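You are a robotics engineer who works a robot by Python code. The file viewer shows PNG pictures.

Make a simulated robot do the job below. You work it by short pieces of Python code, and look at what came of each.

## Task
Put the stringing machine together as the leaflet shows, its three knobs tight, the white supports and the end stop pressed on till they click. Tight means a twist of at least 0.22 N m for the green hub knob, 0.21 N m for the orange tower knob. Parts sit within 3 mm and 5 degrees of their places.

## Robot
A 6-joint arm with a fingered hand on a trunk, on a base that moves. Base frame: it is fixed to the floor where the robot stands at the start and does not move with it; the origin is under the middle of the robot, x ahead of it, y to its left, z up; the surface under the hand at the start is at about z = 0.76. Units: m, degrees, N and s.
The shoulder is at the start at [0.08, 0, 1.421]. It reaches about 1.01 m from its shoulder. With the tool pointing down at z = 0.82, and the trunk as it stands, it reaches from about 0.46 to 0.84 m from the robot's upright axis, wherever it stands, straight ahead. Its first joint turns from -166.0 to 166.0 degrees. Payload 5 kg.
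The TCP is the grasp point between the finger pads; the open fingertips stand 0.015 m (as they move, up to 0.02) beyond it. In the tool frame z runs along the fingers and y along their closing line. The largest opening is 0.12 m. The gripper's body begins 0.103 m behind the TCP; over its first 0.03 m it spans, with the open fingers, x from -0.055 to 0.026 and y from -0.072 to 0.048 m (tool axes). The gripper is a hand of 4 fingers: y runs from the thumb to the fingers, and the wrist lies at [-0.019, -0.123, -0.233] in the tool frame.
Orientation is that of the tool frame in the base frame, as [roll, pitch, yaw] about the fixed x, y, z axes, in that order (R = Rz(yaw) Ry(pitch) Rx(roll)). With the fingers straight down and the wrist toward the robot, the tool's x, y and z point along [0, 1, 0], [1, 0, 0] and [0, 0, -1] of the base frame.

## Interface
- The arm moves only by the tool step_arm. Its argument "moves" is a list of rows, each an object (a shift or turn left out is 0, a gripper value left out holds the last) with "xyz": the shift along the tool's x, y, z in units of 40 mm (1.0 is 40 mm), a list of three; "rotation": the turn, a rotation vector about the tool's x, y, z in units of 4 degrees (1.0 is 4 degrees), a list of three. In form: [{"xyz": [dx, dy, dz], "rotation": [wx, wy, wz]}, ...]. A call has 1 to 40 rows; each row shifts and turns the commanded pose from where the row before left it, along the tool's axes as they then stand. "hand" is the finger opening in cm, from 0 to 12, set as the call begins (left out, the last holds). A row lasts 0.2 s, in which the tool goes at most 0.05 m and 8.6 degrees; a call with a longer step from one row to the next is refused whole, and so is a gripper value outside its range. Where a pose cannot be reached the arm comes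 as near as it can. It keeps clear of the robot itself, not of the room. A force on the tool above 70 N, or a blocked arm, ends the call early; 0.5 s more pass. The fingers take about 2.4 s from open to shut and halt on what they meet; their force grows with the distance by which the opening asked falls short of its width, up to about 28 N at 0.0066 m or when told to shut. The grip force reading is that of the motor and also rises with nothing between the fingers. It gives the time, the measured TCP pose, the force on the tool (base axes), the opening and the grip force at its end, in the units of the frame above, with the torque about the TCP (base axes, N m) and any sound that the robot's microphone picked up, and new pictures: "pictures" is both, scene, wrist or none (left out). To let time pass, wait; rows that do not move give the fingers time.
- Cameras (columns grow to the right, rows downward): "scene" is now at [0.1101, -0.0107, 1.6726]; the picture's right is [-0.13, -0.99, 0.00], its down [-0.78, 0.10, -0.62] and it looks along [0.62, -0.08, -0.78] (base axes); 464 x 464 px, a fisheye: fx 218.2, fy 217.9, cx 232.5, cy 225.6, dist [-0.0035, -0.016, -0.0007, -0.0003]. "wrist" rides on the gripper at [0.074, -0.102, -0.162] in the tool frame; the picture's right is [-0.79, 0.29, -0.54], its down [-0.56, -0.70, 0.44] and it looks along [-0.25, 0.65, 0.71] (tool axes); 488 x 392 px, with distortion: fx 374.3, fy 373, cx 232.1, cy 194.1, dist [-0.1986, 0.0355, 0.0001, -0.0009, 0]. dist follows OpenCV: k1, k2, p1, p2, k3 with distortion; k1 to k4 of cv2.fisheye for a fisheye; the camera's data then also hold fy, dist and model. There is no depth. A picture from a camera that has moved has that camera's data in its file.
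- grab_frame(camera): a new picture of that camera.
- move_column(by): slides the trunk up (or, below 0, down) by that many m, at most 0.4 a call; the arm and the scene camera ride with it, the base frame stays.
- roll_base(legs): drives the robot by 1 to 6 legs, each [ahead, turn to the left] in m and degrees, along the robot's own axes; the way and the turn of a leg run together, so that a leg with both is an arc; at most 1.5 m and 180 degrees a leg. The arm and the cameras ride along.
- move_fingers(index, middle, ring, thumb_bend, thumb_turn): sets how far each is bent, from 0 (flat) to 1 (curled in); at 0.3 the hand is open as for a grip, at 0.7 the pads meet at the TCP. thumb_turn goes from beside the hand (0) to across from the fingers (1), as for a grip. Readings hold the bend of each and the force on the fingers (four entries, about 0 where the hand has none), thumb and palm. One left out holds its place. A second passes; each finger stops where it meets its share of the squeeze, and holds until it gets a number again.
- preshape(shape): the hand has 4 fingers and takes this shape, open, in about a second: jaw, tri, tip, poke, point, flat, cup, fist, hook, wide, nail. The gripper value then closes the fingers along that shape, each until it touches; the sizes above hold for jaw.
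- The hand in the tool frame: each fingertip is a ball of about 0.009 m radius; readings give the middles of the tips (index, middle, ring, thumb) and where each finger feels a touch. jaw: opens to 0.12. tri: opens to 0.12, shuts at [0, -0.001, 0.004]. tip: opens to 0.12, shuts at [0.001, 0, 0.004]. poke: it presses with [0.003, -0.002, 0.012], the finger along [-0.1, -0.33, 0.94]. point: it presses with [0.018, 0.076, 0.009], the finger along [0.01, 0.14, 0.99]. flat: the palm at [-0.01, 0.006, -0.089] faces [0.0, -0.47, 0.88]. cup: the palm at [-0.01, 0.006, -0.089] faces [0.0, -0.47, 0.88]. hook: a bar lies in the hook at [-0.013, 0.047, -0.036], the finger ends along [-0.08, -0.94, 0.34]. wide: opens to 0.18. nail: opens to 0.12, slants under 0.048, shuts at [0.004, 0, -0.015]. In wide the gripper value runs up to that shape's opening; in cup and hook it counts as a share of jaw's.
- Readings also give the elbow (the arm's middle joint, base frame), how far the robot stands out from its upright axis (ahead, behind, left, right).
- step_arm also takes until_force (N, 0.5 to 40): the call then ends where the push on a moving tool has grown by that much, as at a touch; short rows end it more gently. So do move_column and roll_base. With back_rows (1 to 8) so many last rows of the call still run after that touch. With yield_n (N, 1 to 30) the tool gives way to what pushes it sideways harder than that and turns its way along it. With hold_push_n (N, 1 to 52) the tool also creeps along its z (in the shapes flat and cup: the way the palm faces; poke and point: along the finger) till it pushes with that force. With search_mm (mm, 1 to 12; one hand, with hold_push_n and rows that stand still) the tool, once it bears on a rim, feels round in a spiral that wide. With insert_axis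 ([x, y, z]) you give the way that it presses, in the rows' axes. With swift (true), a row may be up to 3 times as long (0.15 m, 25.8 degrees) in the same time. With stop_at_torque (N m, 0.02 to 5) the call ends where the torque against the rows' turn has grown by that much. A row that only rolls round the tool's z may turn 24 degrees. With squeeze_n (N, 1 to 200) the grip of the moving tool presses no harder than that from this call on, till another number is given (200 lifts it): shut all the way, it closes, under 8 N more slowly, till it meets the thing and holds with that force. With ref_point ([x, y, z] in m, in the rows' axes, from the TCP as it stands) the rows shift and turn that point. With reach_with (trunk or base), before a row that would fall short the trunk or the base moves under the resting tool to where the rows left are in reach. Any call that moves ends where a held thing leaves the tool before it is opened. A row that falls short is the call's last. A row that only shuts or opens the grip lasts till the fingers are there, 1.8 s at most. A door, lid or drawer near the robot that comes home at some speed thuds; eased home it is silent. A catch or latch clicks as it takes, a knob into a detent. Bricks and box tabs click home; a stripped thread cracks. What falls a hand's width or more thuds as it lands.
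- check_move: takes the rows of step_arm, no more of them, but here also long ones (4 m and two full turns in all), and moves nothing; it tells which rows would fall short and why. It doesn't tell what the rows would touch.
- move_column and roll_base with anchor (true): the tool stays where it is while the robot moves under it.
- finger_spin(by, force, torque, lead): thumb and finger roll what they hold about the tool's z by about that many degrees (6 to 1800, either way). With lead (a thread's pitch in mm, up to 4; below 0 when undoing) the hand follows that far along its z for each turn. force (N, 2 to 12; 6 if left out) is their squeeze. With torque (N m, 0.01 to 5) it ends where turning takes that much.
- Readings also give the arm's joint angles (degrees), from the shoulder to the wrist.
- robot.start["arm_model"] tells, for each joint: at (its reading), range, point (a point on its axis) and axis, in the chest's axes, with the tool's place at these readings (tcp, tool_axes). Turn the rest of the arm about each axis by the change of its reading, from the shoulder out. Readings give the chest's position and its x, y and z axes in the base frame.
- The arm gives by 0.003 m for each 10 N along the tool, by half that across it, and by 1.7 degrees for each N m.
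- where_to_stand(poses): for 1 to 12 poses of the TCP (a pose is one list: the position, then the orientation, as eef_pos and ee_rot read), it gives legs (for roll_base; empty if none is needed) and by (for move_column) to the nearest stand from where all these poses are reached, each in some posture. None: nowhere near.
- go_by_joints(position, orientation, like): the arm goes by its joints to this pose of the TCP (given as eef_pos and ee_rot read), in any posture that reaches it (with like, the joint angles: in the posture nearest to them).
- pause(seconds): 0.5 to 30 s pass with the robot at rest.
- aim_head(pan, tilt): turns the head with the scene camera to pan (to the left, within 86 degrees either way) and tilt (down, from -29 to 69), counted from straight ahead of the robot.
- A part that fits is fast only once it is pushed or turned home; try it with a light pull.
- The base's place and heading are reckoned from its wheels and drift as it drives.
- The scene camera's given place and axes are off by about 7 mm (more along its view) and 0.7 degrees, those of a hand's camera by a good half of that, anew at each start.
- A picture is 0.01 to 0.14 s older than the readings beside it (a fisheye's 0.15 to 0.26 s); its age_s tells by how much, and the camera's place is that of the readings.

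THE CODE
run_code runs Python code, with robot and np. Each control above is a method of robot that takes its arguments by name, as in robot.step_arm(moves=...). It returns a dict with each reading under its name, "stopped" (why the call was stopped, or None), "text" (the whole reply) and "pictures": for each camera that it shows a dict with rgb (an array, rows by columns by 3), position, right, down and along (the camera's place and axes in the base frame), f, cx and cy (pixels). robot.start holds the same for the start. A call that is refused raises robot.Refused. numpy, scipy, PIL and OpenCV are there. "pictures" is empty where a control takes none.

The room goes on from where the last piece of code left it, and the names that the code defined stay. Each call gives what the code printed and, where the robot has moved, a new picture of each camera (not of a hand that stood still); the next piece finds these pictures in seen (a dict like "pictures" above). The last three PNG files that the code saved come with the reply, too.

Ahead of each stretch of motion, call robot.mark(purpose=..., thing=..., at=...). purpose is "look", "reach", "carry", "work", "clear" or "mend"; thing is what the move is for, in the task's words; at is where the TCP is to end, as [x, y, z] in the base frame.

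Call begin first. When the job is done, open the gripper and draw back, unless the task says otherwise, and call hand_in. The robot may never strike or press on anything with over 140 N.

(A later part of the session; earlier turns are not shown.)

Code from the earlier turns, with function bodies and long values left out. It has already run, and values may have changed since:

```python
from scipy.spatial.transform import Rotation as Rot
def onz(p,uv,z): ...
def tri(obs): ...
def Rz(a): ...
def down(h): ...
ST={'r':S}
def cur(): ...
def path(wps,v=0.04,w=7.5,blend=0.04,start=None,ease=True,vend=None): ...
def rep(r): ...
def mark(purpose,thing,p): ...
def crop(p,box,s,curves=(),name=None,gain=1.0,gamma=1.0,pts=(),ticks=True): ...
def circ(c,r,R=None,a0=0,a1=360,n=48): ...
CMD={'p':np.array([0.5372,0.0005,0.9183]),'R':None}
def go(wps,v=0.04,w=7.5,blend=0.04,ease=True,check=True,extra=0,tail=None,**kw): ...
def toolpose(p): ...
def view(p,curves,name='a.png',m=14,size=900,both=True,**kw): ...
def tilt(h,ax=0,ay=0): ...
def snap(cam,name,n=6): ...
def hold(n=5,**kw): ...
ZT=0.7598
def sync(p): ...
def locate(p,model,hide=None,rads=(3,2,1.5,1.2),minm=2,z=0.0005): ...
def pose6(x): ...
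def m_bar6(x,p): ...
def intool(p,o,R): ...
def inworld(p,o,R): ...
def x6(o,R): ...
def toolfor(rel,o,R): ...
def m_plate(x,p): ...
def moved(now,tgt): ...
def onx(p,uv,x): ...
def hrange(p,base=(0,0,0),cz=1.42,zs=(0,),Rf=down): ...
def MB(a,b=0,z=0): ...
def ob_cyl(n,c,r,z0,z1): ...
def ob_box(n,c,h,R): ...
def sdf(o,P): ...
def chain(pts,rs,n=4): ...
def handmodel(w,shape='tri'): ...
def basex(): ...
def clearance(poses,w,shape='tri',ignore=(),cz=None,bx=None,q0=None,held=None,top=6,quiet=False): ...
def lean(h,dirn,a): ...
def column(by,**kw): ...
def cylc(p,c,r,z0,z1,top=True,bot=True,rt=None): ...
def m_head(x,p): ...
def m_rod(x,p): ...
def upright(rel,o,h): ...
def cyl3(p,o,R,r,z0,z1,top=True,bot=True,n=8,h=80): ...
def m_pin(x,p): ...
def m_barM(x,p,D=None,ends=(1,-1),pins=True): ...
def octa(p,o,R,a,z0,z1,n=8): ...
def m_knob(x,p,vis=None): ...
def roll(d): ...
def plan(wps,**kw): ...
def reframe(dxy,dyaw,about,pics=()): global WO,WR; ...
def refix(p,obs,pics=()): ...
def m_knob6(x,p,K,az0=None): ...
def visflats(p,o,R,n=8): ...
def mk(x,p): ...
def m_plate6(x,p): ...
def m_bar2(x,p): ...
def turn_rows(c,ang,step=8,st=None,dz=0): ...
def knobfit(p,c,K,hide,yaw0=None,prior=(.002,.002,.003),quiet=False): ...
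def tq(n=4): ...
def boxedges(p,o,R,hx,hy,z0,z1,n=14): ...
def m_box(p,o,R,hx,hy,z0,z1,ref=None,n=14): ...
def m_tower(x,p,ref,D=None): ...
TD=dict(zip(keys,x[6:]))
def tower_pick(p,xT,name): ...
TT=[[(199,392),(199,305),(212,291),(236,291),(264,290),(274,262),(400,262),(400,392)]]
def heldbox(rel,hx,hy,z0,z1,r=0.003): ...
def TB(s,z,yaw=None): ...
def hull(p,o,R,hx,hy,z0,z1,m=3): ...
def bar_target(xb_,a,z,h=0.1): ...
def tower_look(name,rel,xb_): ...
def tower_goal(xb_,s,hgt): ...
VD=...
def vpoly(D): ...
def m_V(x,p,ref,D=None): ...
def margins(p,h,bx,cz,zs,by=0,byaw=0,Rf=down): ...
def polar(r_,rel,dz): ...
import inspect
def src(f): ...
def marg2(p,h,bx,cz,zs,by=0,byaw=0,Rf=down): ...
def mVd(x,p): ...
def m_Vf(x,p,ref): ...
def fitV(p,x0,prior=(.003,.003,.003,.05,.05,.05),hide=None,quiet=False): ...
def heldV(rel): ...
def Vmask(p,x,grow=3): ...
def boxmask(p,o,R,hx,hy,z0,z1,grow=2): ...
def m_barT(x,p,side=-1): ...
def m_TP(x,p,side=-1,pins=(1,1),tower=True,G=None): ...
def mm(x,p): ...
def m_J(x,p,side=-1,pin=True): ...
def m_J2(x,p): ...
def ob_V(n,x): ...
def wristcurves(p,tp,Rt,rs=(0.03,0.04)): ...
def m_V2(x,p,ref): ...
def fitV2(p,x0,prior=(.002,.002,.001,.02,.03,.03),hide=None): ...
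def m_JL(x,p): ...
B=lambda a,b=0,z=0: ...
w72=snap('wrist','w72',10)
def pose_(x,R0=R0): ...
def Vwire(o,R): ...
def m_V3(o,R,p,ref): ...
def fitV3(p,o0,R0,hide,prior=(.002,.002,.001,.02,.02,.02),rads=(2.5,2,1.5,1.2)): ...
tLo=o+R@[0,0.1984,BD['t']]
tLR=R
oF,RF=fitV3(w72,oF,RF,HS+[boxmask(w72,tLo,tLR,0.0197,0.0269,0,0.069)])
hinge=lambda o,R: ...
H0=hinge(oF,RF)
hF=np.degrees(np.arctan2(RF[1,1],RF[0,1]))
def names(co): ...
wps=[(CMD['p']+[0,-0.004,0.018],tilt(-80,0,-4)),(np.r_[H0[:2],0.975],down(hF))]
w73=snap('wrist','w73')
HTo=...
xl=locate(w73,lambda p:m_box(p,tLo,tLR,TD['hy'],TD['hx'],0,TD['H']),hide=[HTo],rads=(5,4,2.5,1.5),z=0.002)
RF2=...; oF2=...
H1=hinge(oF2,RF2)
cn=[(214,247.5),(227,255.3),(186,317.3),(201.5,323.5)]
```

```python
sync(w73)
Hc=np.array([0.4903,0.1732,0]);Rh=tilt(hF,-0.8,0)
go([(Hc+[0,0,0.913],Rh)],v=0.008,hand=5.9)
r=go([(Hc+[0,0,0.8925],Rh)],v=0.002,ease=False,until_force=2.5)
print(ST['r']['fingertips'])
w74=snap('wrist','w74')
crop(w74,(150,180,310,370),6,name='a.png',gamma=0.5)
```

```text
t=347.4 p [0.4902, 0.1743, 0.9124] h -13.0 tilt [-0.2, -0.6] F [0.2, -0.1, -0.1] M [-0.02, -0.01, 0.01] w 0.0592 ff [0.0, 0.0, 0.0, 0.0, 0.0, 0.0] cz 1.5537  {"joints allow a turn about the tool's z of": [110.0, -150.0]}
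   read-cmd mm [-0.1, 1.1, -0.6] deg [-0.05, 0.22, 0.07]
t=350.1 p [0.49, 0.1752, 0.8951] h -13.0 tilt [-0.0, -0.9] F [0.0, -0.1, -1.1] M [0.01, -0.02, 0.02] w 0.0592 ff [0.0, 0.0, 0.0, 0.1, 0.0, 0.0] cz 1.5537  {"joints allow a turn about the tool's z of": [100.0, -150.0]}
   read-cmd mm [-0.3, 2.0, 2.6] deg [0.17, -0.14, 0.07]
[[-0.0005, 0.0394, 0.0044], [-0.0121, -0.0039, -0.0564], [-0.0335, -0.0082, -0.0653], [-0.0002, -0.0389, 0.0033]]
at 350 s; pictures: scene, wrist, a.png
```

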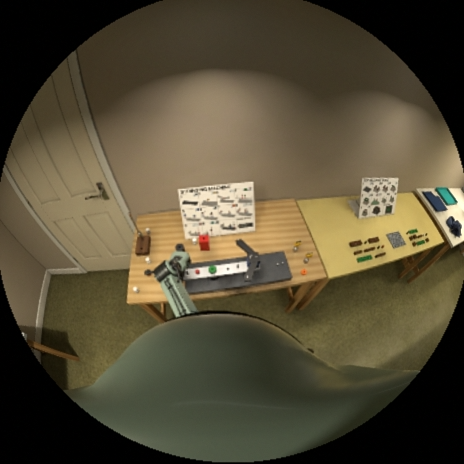

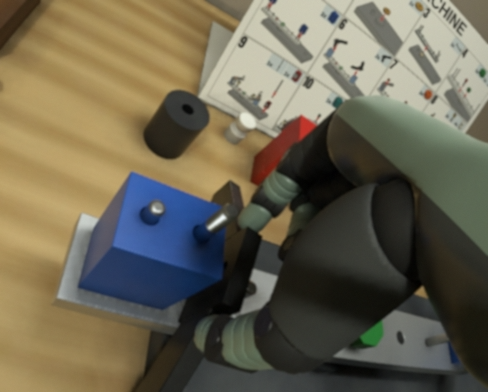

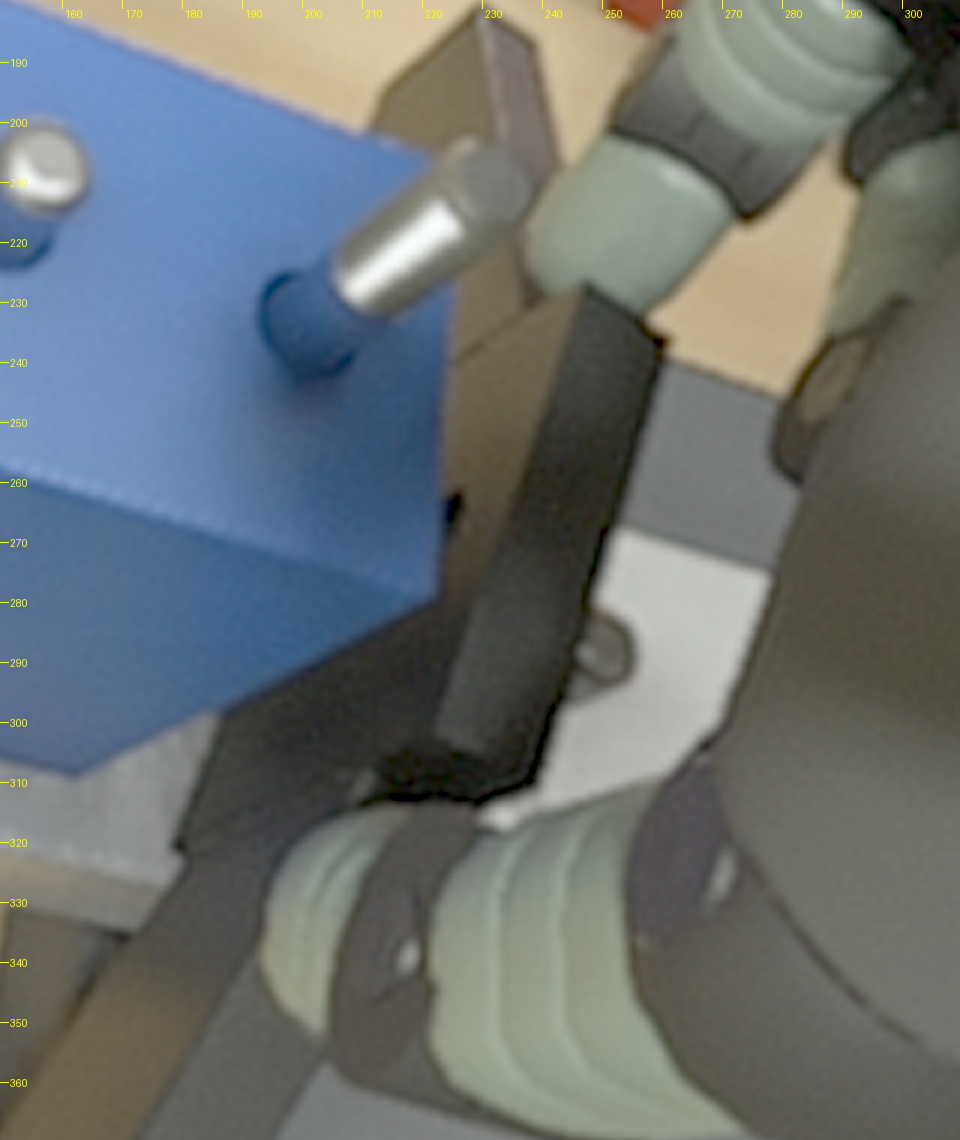

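```python
cn2=[(247.3,227),(261,236.5),(222,302.5),(239,309)]
tp,Rt=toolpose(w74);print(tp.round(4),toolpose(w73)[0].round(4))
for z in(0.893,0.895,0.897,0.899):
    Pq=np.array([onz(w74,u,z) for u in cn2]);print(z,Pq.mean(0).round(4),'tool',((Pq.mean(0)-tp)@Rt*1e3).round(1),'T %.1f %.1f W %.1f %.1f'%tuple(1e3*np.linalg.norm(Pq[a]-Pq[b]) for a,b in((0,1),(2,3),(0,2),(1,3))))
for a,b in zip(cn,cn2): print(tri([(w73,a),(w74,b)]))
tips=np.array(ST['r']['fingertips'])
crop(w74,(150,180,310,370),6,[circ(tp+Rt@t,0.009,np.c_[w74['right'],w74['down'],w74['along']]) for t in tips[[0,3]]],name='a.png',gamma=0.5)
```

```text
[0.4902 0.1743 0.8944] [0.492  0.1712 0.9282]
0.893 [0.4925 0.171  0.893 ] tool [-2.6  3.   1.4] T 10.8 10.8 W 52.0 50.2
0.895 [0.4914 0.1723 0.895 ] tool [-1.6  1.7 -0.6] T 10.6 10.6 W 51.4 49.5
0.897 [0.4903 0.1736 0.897 ] tool [-0.6  0.4 -2.6] T 10.5 10.5 W 50.7 48.9
0.899 [0.4892 0.1748 0.899 ] tool [ 0.4 -1.  -4.6] T 10.4 10.4 W 50.1 48.3
(array([0.51588527, 0.17279322, 0.89681174]), [[-0.2, -0.3], [0.2, 0.3]])
(array([0.51507003, 0.1610501 , 0.89446804]), [[-0.1, -0.1], [0.0, 0.1]])
(array([0.46629476, 0.18430798, 0.89703617]), [[-0.1, -0.2], [0.1, 0.2]])
(array([0.4647723 , 0.1749093 , 0.89883331]), [[-0.2, -0.4], [0.2, 0.4]])
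at 350 s; pictures: a.png
```

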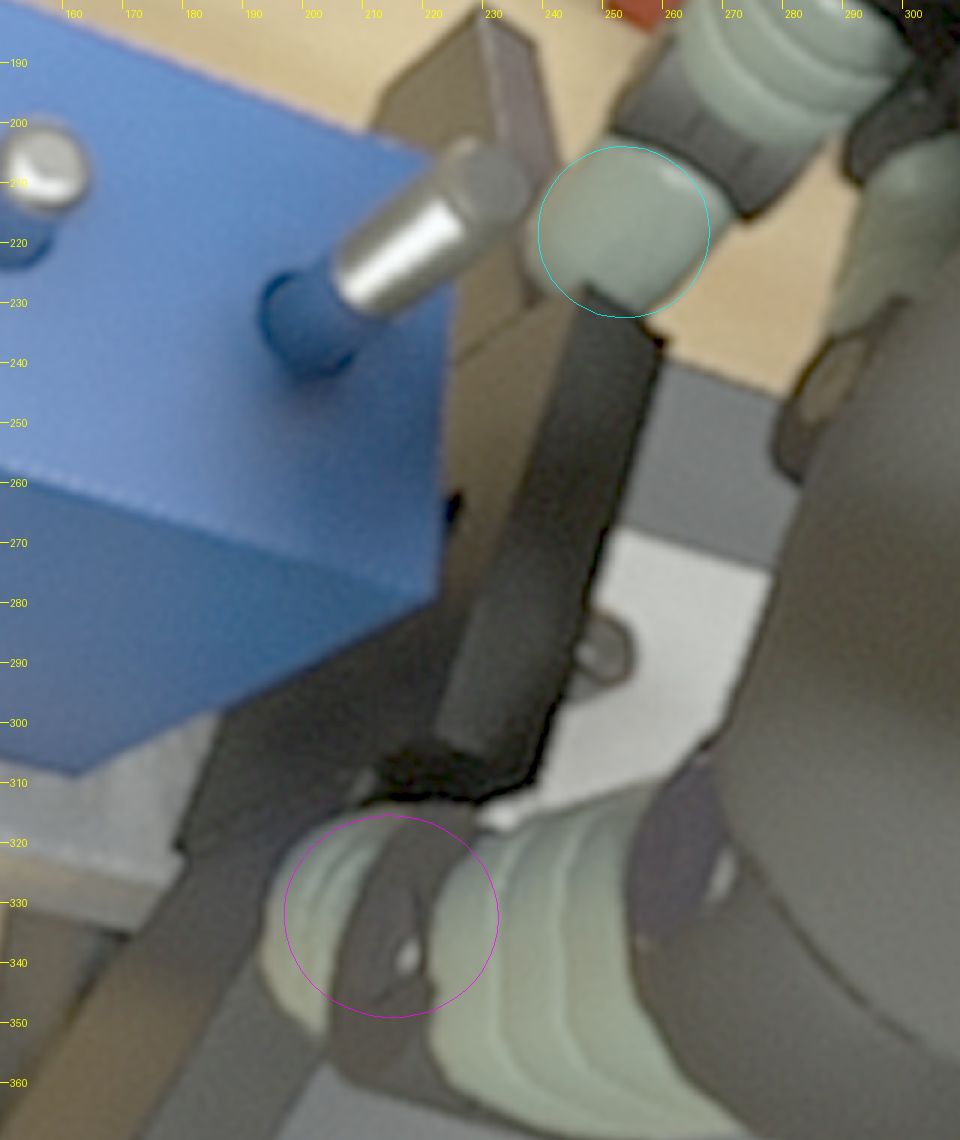

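```python
r=hold(6,hand=0,squeeze_n=20)
print(ST['r']['fingertips'])
w75=snap('wrist','w75')
crop(w75,(150,180,310,370),6,name='a.png',gamma=0.5)
```

```text
t=352.4 p [0.4909, 0.1749, 0.8946] h -13.0 tilt [-0.0, -0.9] F [0.7, 0.2, 0.1] M [0.01, -0.05, 0.02] w 0.0468 ff [13.6, 0.1, 0.0, 0.0, 12.4, 0.0] cz 1.5537  {'mean force': [0.4, -0.26, 0.26], 'touch': [[0.001, 0.0285, 0.0062], None, None, [0.0007, -0.0252, 0.0039]], "joints allow a turn about the tool's z of": [100.0, -150.0]}
[[0.0005, 0.0332, 0.0046], [-0.0109, -0.004, -0.065], [-0.0323, -0.0061, -0.0745], [0.0002, -0.0327, 0.0032]]
at 352 s; pictures: scene, wrist, a.png
```

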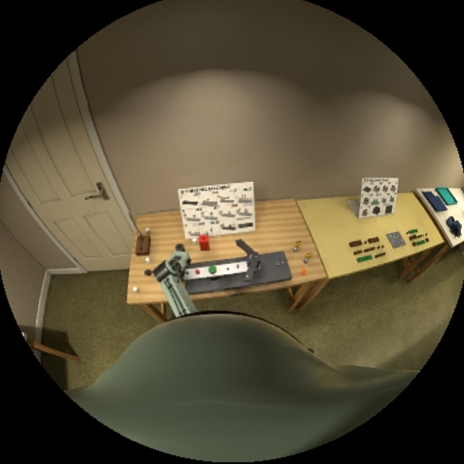

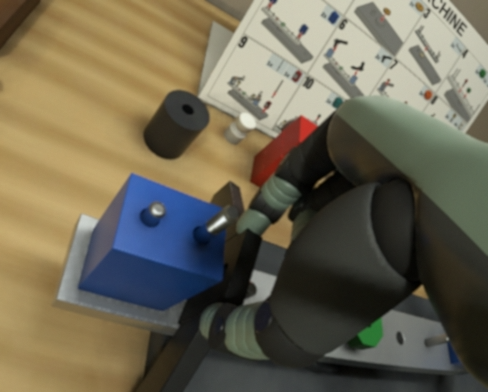

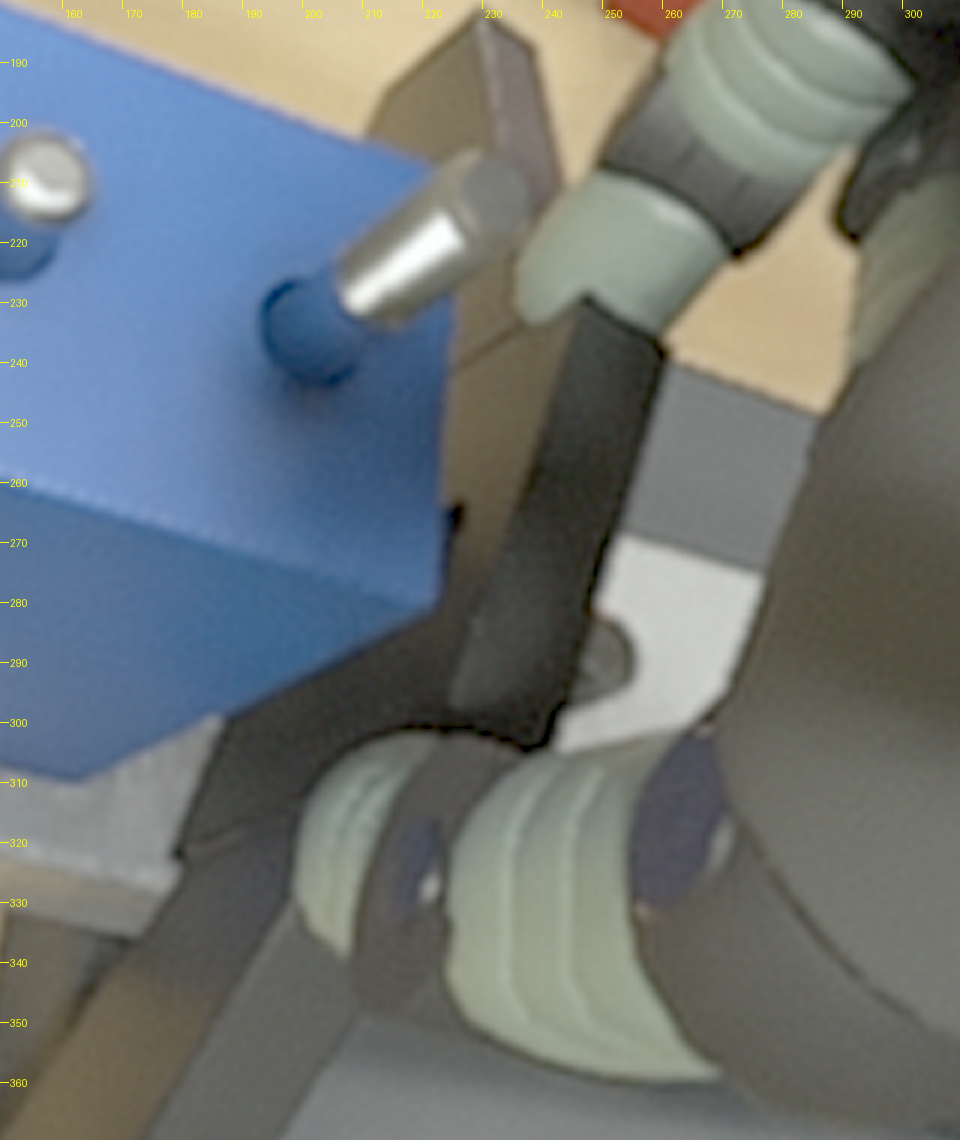

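```python
sync(w75)
sL=-52;e_s=Rz(sL)[:,0];e_t=Rz(sL+90)[:,0];CV=np.array([0.625,0.315,0]);TIP=CV+e_s*VD['s1']
def hingepos(th):
    th=np.radians(th);return TIP+e_s*(-0.0865*np.cos(th)+0.00535*np.sin(th))+[0,0,ZT+0.0865*np.sin(th)+0.00535*np.cos(th)]
Rl=tilt(sL+90,-0.8,0)
arc=[(hingepos(t)+[0,0,0.004],Rl) for t in np.linspace(90,4,20)]
clearance(arc,0.062,shape='tip',cz=1.375,ignore=('table',),q0=marg2(TIP,sL+90,-0.10,1.375,(0.85,))[1])
mark('mend','black V-arm (left)',arc[-1][0])
go([(CMD['p']+[0,0,0.03],None)],v=0.008)
w76=snap('wrist','w76')
crop(w76,(150,170,310,370),5,name='a.png',gamma=0.5);crop(w75,(150,170,310,370),5,name='b.png',gamma=0.5)
```

```text
ik err 0.0000 elbow x 0.32 q [-23.0, 34.0, 54.0, 11.0, -51.0, -19.0] min margin 52 step 1 | white2-finger 13mm@19, towerL-arm 17mm@19, pin_iL-arm 26mm@19, pin_oL-arm 26mm@19, holder-finger 27mm@19, weight-thumb 37mm@0
t=353.9 p [0.4905, 0.173, 0.925] h -13.0 tilt [0.0, -0.8] F [0.8, 0.3, -3.0] M [0.0, 0.01, 0.0] w 0.0461 ff [17.9, 0.0, 0.0, 0.0, 17.9, 0.0] cz 1.5537  {'touch': [[0.0001, 0.0271, 0.005], None, None, [0.0003, -0.0257, 0.0029]], "joints allow a turn about the tool's z of": [110.0, -160.0]}
   read-cmd mm [0.4, -1.5, 0.7] deg [0.04, 0.06, 0.04]
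at 354 s; pictures: scene, wrist, a.png, b.png
```

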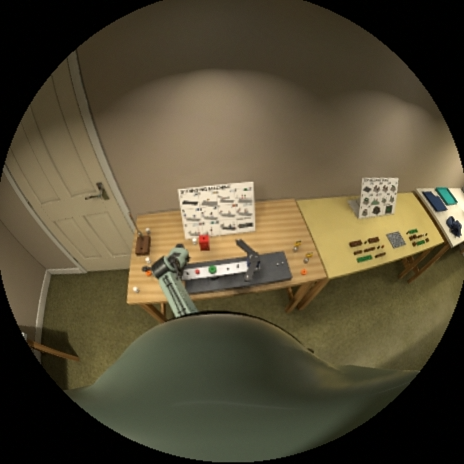

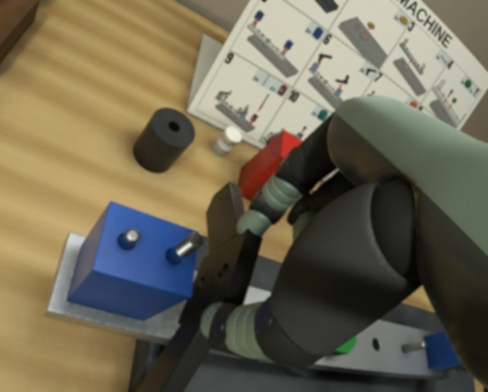

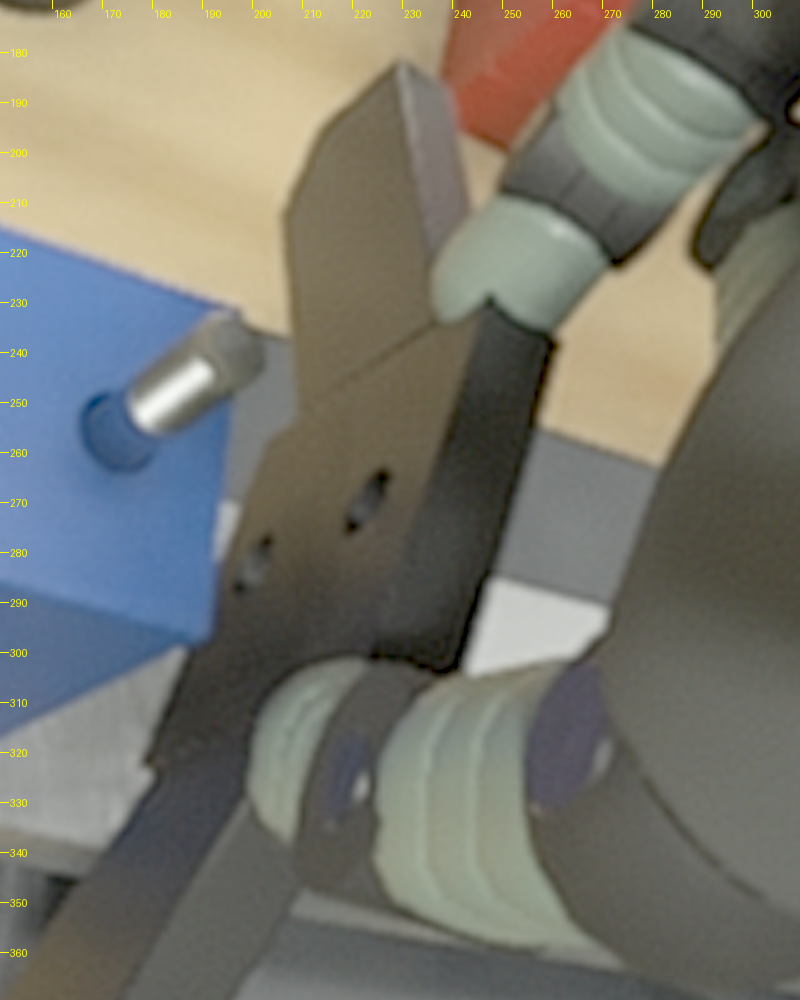

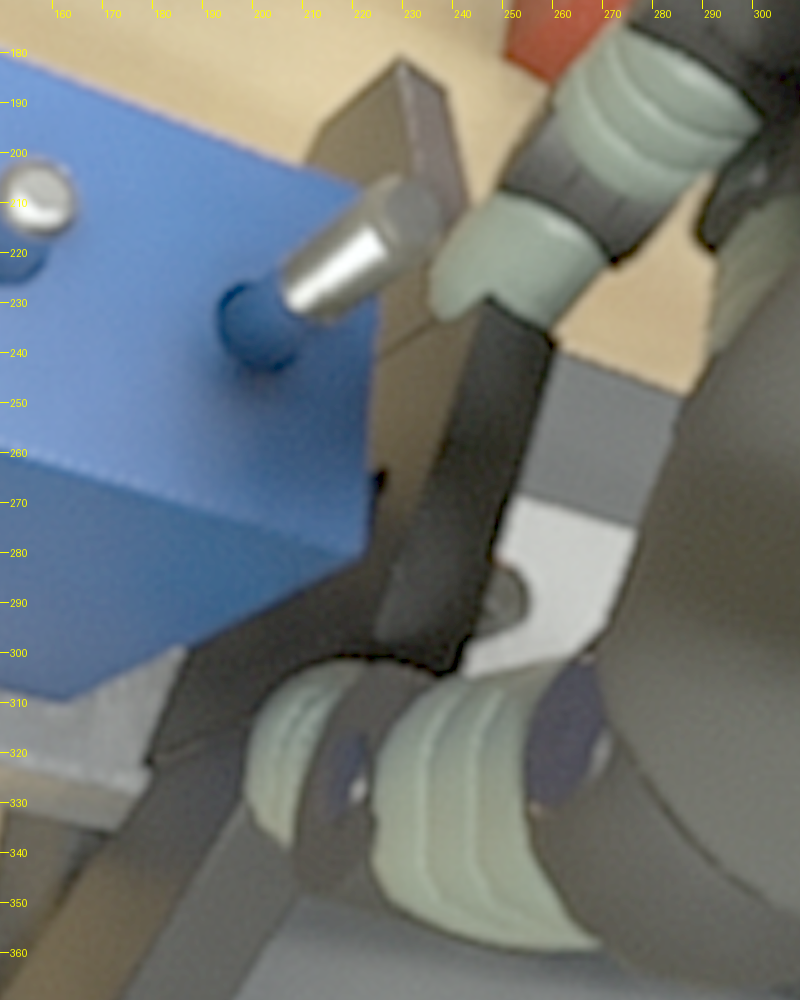

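```python
relH=intool(w74,np.array([0.4903,0.1736,0.8968])+RF2[:,0]*VD['hs']-RF2[:,2]*VD['T']/2,RF2);print(relH[0].round(4))
pS=hingepos(90)
wps=[(np.r_[CMD['p'][:2],1.052],None),(np.r_[pS[:2],1.047],Rl)]
poses=path(wps,0.025,5,0.025,start=(CMD['p'],CMD['R']))
q,err,best=clearance(poses,0.046,shape='tip',held=heldV(relH));print(len(poses))
clearance([(np.r_[pS[:2],z],Rl) for z in(0.95,0.9,0.87,0.852)],0.046,shape='tip',held=heldV(relH),cz=1.375,ignore=('table',),q0=q)
assert err<1e-3 and min(v[0] for v in best.values())>0.004
go(wps,v=0.025,w=5,blend=0.025)
column(-0.18)
w77=snap('wrist','w77');s77=snap('scene','s77')
oo,RR=inworld(w77,*relH)
crop(w77,(120,150,320,392),4.5,m_V3(oo,RR,w77,(oo,RR)),name='a.png',gamma=0.5)
```

```text
[ 0.0046 -0.0003  0.0245]
ik err 0.0000 elbow x 0.16 q [-15.0, 39.0, 61.0, 15.0, -65.0, -25.0] min margin 30 step 6 | towerL-HELD 13mm@0, pin_iL-HELD 18mm@11, postL-HELD 22mm@0, bar-HELD 32mm@0, plate-HELD 42mm@0, pin_oL-HELD 48mm@11
18
ik err 0.0000 elbow x 0.35 q [-15.0, 39.0, 58.0, 15.0, -62.0, -26.0] min margin 39 step 7 | plate-HELD 11mm@2, weight-HELD 30mm@3, bar-HELD 53mm@1, towerL-HELD 61mm@0, holder-HELD 62mm@3, pin_iL-camera 71mm@3
t=358.0 p [0.6681, 0.2592, 1.046] h 37.9 tilt [0.6, -0.5] F [-0.0, 0.5, -2.7] M [-0.0, 0.03, 0.0] w 0.0461 ff [18.1, 0.1, 0.0, 0.0, 18.2, 0.1] cz 1.5537  {'touch': [[-0.0009, 0.0271, 0.004], None, None, [-0.0018, -0.0249, 0.0034]], "joints allow a turn about the tool's z of": [90.0, -40.0]}
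   read-cmd mm [-0.9, 0.5, -1.0] deg [0.16, 0.12, -0.13]
t=360.7 p [0.6681, 0.2592, 0.8677] h 37.9 tilt [0.6, -0.5] F [0.1, -0.7, -2.5] M [0.0, 0.01, 0.03] w 0.0461 ff [18.3, 0.0, 0.1, 0.1, 18.2, 0.1] cz 1.3728  {'touch': [[-0.0003, 0.0267, 0.0041], None, None, [-0.0009, -0.0252, 0.0026]]}
   read-cmd mm [-0.6, 0.4, 1.0]
at 361 s; pictures: scene, wrist, a.png
```

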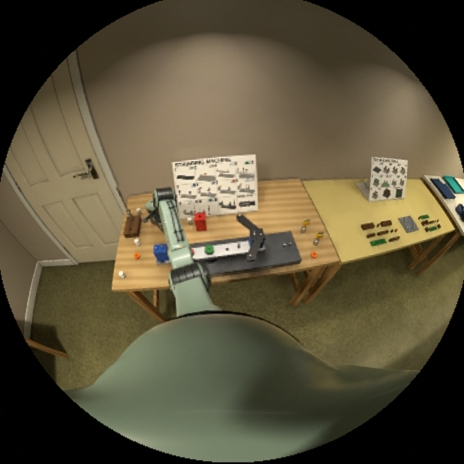

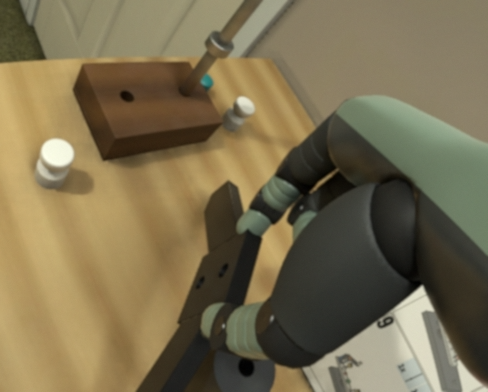

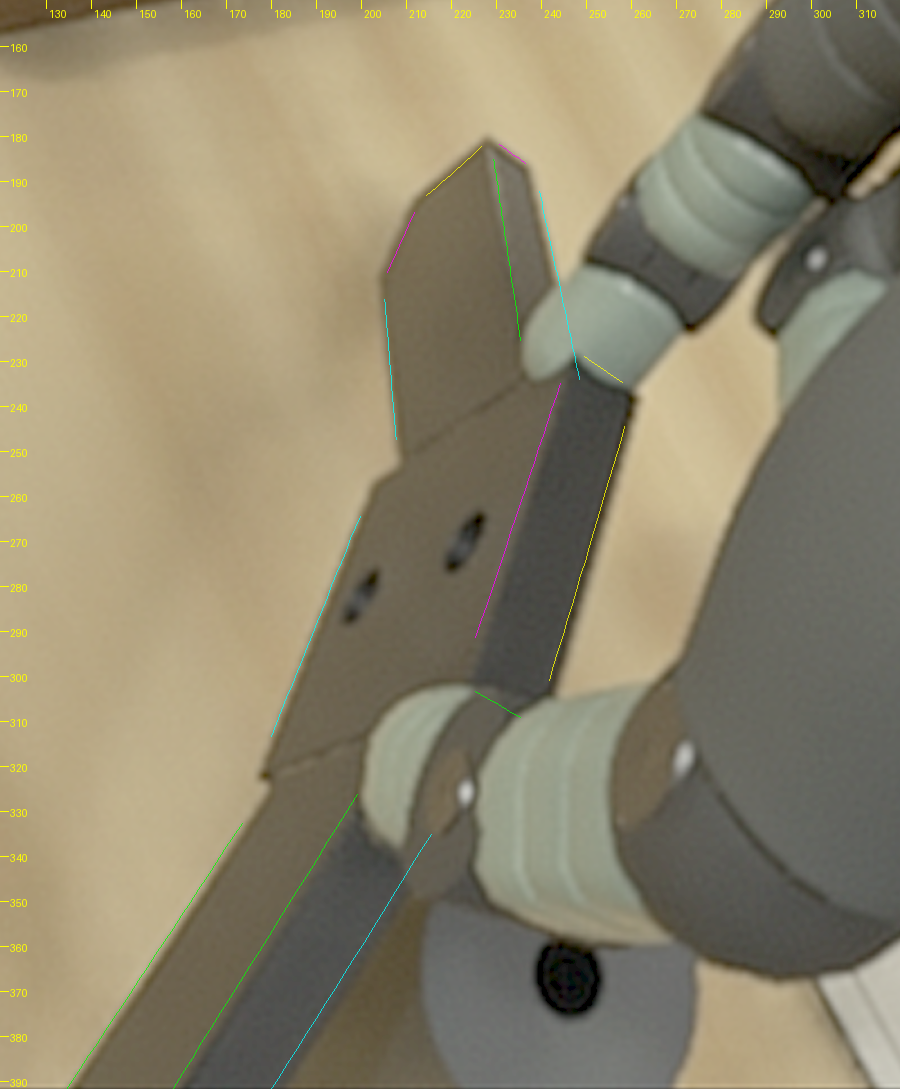

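```python
sync(w77)
r=go([(np.r_[pS[:2],0.845],Rl)],v=0.003,ease=False,until_force=3)
p,R=cur();assert r.get('stopped') and 0.846<p[2]<0.855
dz=p[2]-0.0008-hingepos(90)[2];print(dz)
ths=np.linspace(90,48,10)[1:]
r=go([(hingepos(t)+[0,0,dz],Rl) for t in ths],v=0.006,blend=0.002,until_force=9)
print(ST['r']['fingertips'])
w78=snap('wrist','w78')
crop(w78,(120,120,380,392),3.5,name='a.png',gamma=0.5)
```

```text
t=362.7 p [0.6697, 0.2588, 0.8514] h 37.9 tilt [0.5, -1.0] F [-0.4, -0.2, -3.2] M [-0.01, 0.02, 0.01] w 0.0461 ff [18.3, 0.1, 0.0, 0.0, 18.1, 0.1] cz 1.3728 STOP:stopped in row 8: the force on the tool changed by as much as was asked; the commanded pose now lies on the row's line, as far along as the tool got {'touch': [[-0.0002, 0.0273, 0.0035], None, None, [-0.001, -0.0254, 0.0032]], "joints allow a turn about the tool's z of": [90.0, -30.0], 'stopped in row 8': "the force on the tool changed by as much as was asked; the commanded pose now lies on the row's line, as far along as the tool got"}
0.0042999999999999705
t=365.6 p [0.64, 0.2955, 0.8449] h 38.3 tilt [0.5, -0.8] F [0.4, 0.6, -0.4] M [0.04, -0.04, 0.01] w 0.0461 ff [19.4, 0.1, 0.1, 0.2, 18.3, 0.0] cz 1.3727 STOP:stopped in row 11: the force on the tool changed by as much as was asked; the commanded pose now lies on the row's line, as far along as the tool got {'touch': [[-0.0018, 0.0277, 0.0068], None, None, [-0.0018, -0.0259, 0.0041]], "joints allow a turn about the tool's z of": [90.0, -40.0], 'stopped in row 11': "the force on the tool changed by as much as was asked; the commanded pose now lies on the row's line, as far along as the tool got"}
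[[0.0005, 0.0332, 0.0046], [-0.0106, -0.003, -0.0687], [-0.0332, -0.005, -0.078], [-0.0005, -0.0317, 0.0025]]
at 366 s; pictures: scene, wrist, a.png
```

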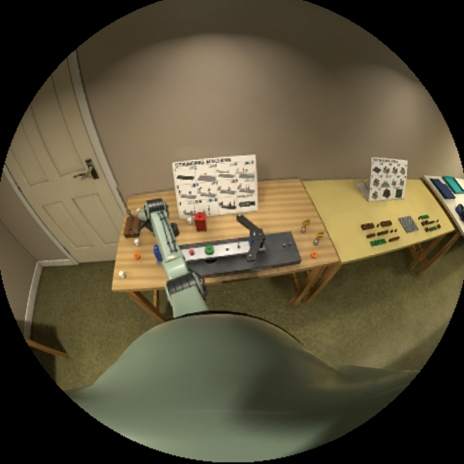

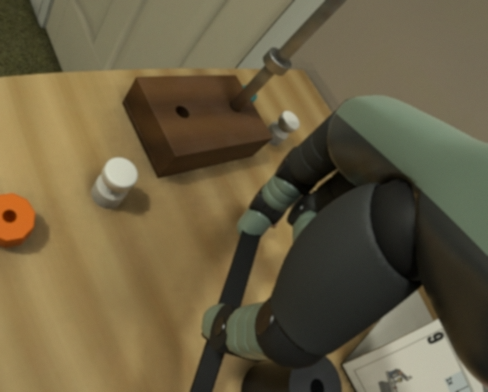

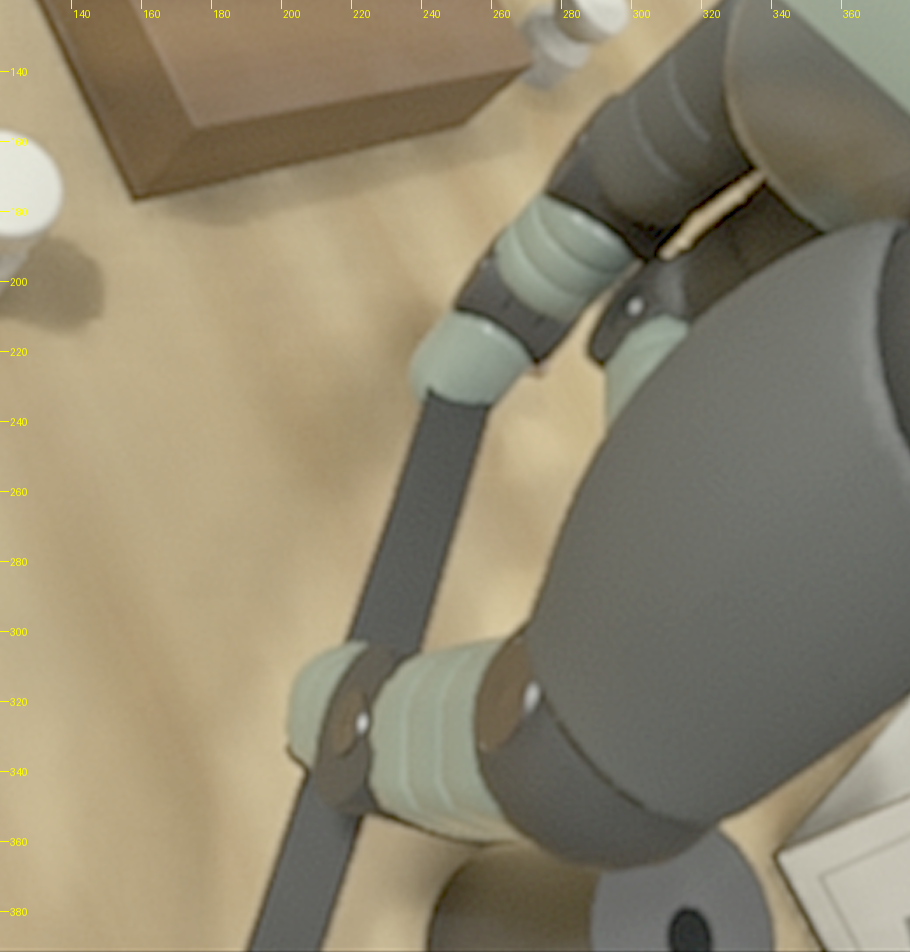

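```python
HTc=[[(236,228),(238,212),(250,200),(270,165),(335,100),(488,100),(488,392),(300,392),(262,363),(222,355),(200,340),(199,318),(208,304),(228,301),(270,295),(280,255),(262,238),(245,238)]]
def relpiv(a,dx=0,dz=0):
    """V in the tool frame after pivoting by a degrees about the pinch"""
    c=np.array([-0.0005,0,0.0038]);D_=Rot.from_euler('y',-a,degrees=True).as_matrix()
    return c+D_@(relH[0]-c)+[dx,0,dz],D_@relH[1]
oo,RR=inworld(w78,*relpiv(24))
o2,R2=fitV3(w78,oo,RR,HTc,prior=(.0015,.0015,.0015,.06,.06,.02),rads=(4,3,2,1.5))
crop(w78,(150,170,340,392),4.5,m_V3(o2,R2,w78,(oo,RR)),name='a.png',gamma=0.5)
thN=np.degrees(np.arcsin(-R2[2,0]));print('theta',thN,'tips',[(o2+R2@[VD['s1'],s*0.1,0]).round(4) for s in(1,-1)],'planned',TIP)
rl=intool(w78,o2,R2);print('pinch in V frame',(rl[1].T@(np.array([0,0,0.0038])-rl[0])*1e3).round(1))
```

```text
fit [-0.0009, 0.0006, 0.0066, -0.0569, 0.0289, -0.0084] sd(e-3) [1.12, 0.92, 0.69, 14.79, 18.34, 11.27] n 54 med px 0.10
theta 63.79283936825813 tips [array([0.7357, 0.3281, 0.7612]), array([0.577 , 0.2071, 0.7739])] planned [0.66567592 0.2629372  0.        ]
pinch in V frame [-14.3  -0.6   3.4]
at 366 s; pictures: a.png
```

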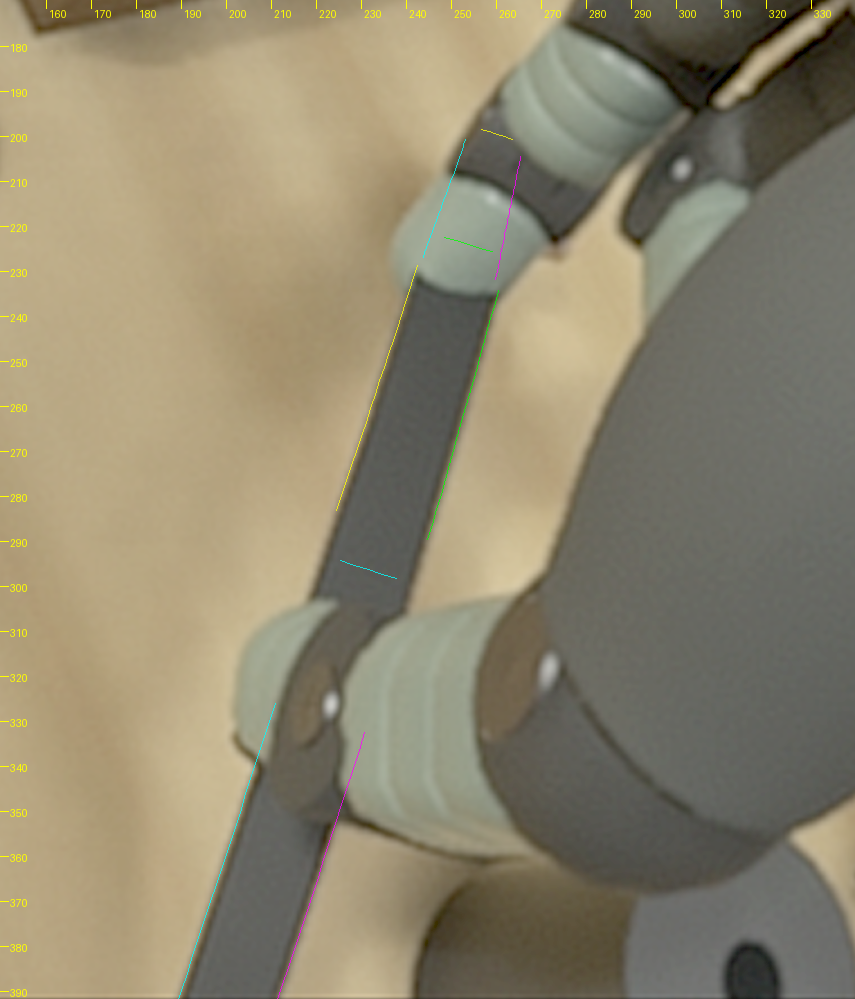

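```python
sync(w78)
p,R=cur();p0=CMD['p'].copy()
def arcoff(th): th=np.radians(th);return e_s*(-0.0865*np.cos(th)+0.00535*np.sin(th))+[0,0,0.0865*np.sin(th)+0.00535*np.cos(th)]
r=go([(p0+arcoff(t)-arcoff(65)+[0,0,-0.0005],Rl) for t in np.linspace(65,35,7)[1:]],v=0.005,blend=0.002,until_force=10)
print(ST['r']['fingertips'])
w79=snap('wrist','w79')
crop(w79,(120,120,380,392),3.5,name='a.png',gamma=0.5)
```

```text
t=368.4 p [0.6188, 0.3234, 0.8178] h 38.3 tilt [0.5, -0.8] F [0.5, -0.7, -1.2] M [0.0, -0.04, -0.03] w 0.046 ff [17.8, 0.0, 0.0, 0.0, 17.7, 0.0] cz 1.3728  {'touch': [[-0.0007, 0.0267, 0.004], None, None, [-0.0007, -0.0252, 0.0028]], "joints allow a turn about the tool's z of": [80.0, -40.0]}
   read-cmd mm [1.0, -0.6, -0.0] deg [-0.02, -0.14, 0.27]
[[-0.0003, 0.0325, 0.0042], [-0.0106, -0.003, -0.0687], [-0.0332, -0.005, -0.078], [-0.0001, -0.032, 0.0031]]
at 368 s; pictures: scene, wrist, a.png
```

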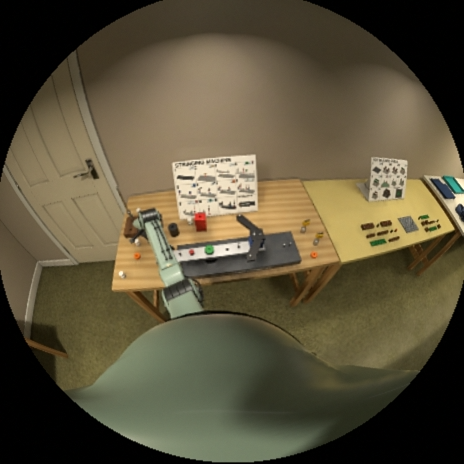

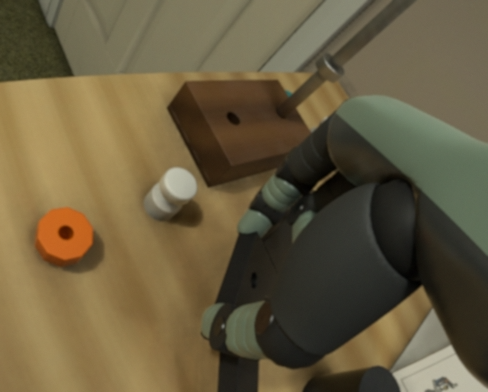

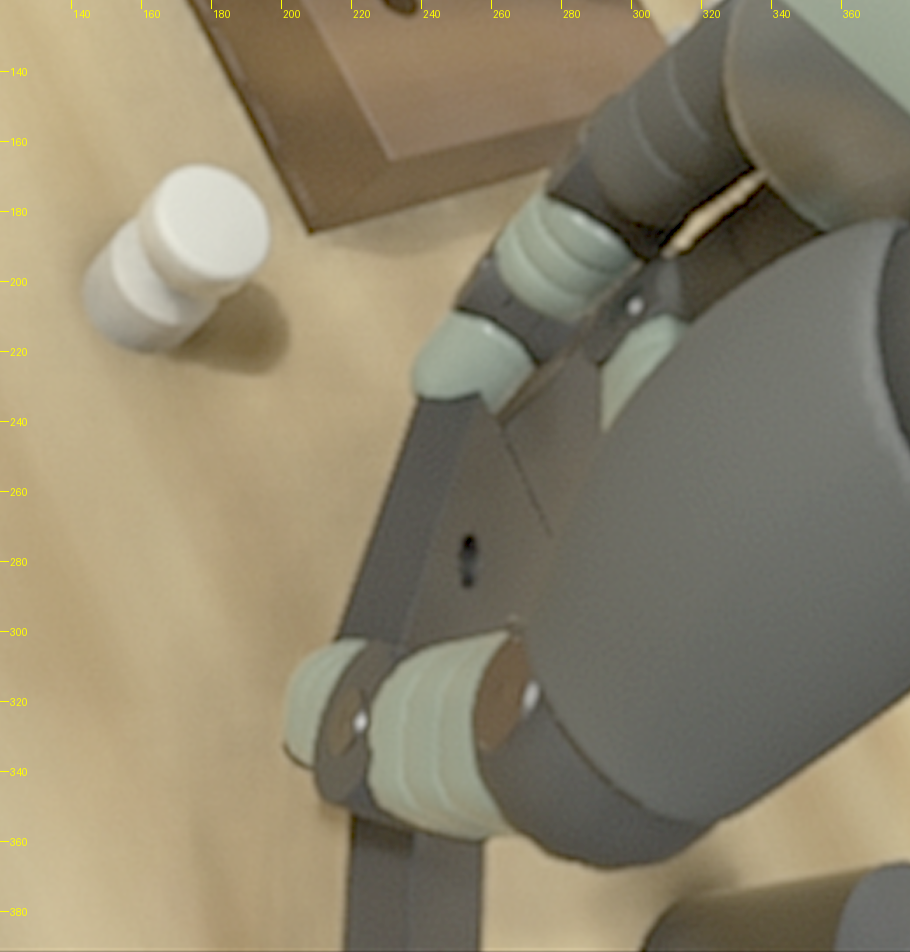

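```python
sync(w79)
pE=hingepos(4)
r=go([(np.r_[0.3*CMD['p'][:2]+0.7*pE[:2],0.797],Rl),(np.r_[pE[:2],0.772],Rl)],v=0.004,blend=0.008,ease=False,until_force=7)
w80=snap('wrist','w80')
crop(w80,(120,120,380,392),3.5,name='a.png',gamma=0.5)
```

```text
t=371.2 p [0.6125, 0.3318, 0.7764] h 37.9 tilt [0.4, -0.7] F [-1.8, -0.7, 4.5] M [-0.14, 0.13, -0.03] w 0.0458 ff [17.2, 0.0, 0.1, 0.1, 23.2, 0.0] cz 1.3735  {'touch': [[-0.0001, 0.0266, 0.004], None, None, [0.0013, -0.0279, 0.0065]], "joints allow a turn about the tool's z of": [70.0, -30.0]}
   read-cmd mm [-0.3, 1.1, 4.4] deg [-0.08, -0.06, -0.13]
at 371 s; pictures: scene, wrist, a.png
```

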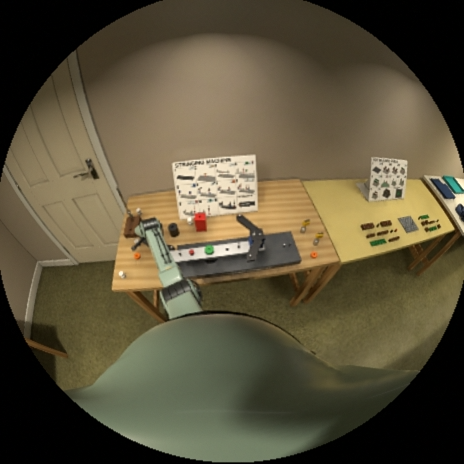

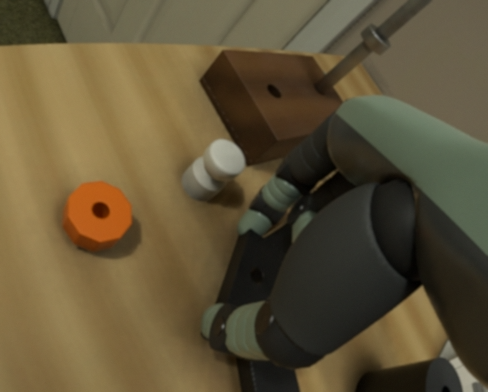

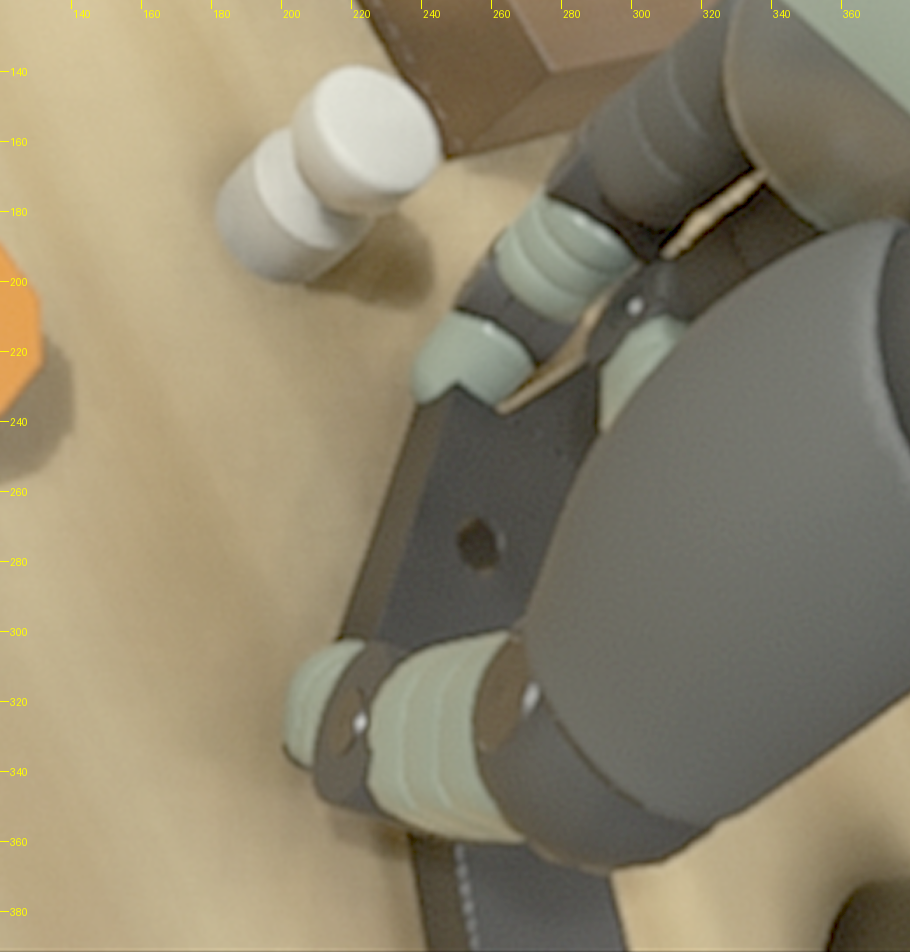

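```python
sync(w80)
p,R=cur()
CVe=np.r_[p[:2],0]+e_s*0.021
go([(p+[0,0,0.0015],None)],ease=False,extra=2,hand=6.2)
w81=snap('wrist','w81')
wps=[(p+[0,0,0.05],tilt(35,0,0)),(CVe+[0,0,0.93],down(sL))]
poses=path(wps,0.03,7.5,0.03,start=(CMD['p'],CMD['R']))
q,err,best=clearance(poses,0.062,shape='tip',ignore=('table',))
clearance([(CVe+[0,0,z],down(sL)) for z in(0.82,0.8,0.775)],0.07,cz=1.263,ignore=('table',),q0=q)
assert err<1e-3
go(wps,v=0.03,w=7.5,blend=0.03,hand=7.4)
rep(robot.preshape(shape='tri'))
column(-0.11)
w82=snap('wrist','w82');s82=snap('scene','s82')
x0=np.r_[CVe[:2],ZT,0,0,np.radians(sL)];ref=pose6(x0)
view(w82,m_V(x0,w82,ref),'a.png',gamma=0.7)
```

```text
t=372.3 p [0.611, 0.3312, 0.775] h 37.9 tilt [0.5, -0.6] F [0.8, 0.5, 3.3] M [-0.01, 0.05, -0.02] w 0.0586 ff [0.1, 0.0, 0.1, 0.1, 2.3, 0.1] cz 1.3729  {'mean force': [1.22, -0.43, 2.24], 'touch': [None, None, None, [0.0038, -0.0433, 0.0144]], "joints allow a turn about the tool's z of": [70.0, -30.0]}
   read-cmd mm [-1.5, -0.5, -2.9] deg [0.06, -0.05, 0.07]
ik err 0.0000 elbow x 0.30 q [-36.0, 52.0, 47.0, -37.0, -95.0, 83.0] min margin 20 step 9 | white2-finger 15mm@0, towerL-arm 27mm@0, holder-finger 33mm@0, pin_oL-arm 35mm@0, pin_iL-arm 35mm@0, bar-thumb 46mm@0
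ik err 0.0000 elbow x 0.36 q [-36.0, 52.0, 38.0, -37.0, -89.0, 88.0] min margin 20 step 5 | white2-thumb 22mm@2, orange1-thumb 27mm@2, weight-finger 36mm@2, towerL-palm 69mm@2, bar-curled 74mm@2, holder-thumb 76mm@2
t=375.8 p [0.6255, 0.3138, 0.9269] h -52.0 tilt [-0.0, -0.3] F [0.1, 0.0, 0.9] M [-0.0, -0.01, 0.0] w 0.0721 ff [0.0, 0.0, 0.1, 0.1, 0.0, 0.0] cz 1.3729  {"joints allow a turn about the tool's z of": [10.0, -150.0]}
   read-cmd mm [0.1, -1.4, -3.1] deg [-0.03, -0.28, -0.03]
t=376.7 p [0.6254, 0.3136, 0.9268] h -51.9 tilt [-0.1, -0.2] F [-0.2, 0.4, 0.3] M [0.0, 0.01, -0.04] w 0.1079 ff [0.0, 0.0, 0.0, 0.1, 0.0, 0.0] cz 1.3729  
t=378.7 p [0.6247, 0.3149, 0.817] h -51.9 tilt [-0.0, -0.3] F [-0.5, 0.2, -0.9] M [-0.02, 0.01, 0.02] w 0.1132 ff [0.1, 0.0, 0.0, 0.0, 0.0, 0.0] cz 1.2638  
   read-cmd mm [-0.7, 0.1, -2.1]
at 379 s; pictures: scene, wrist, a.png
```

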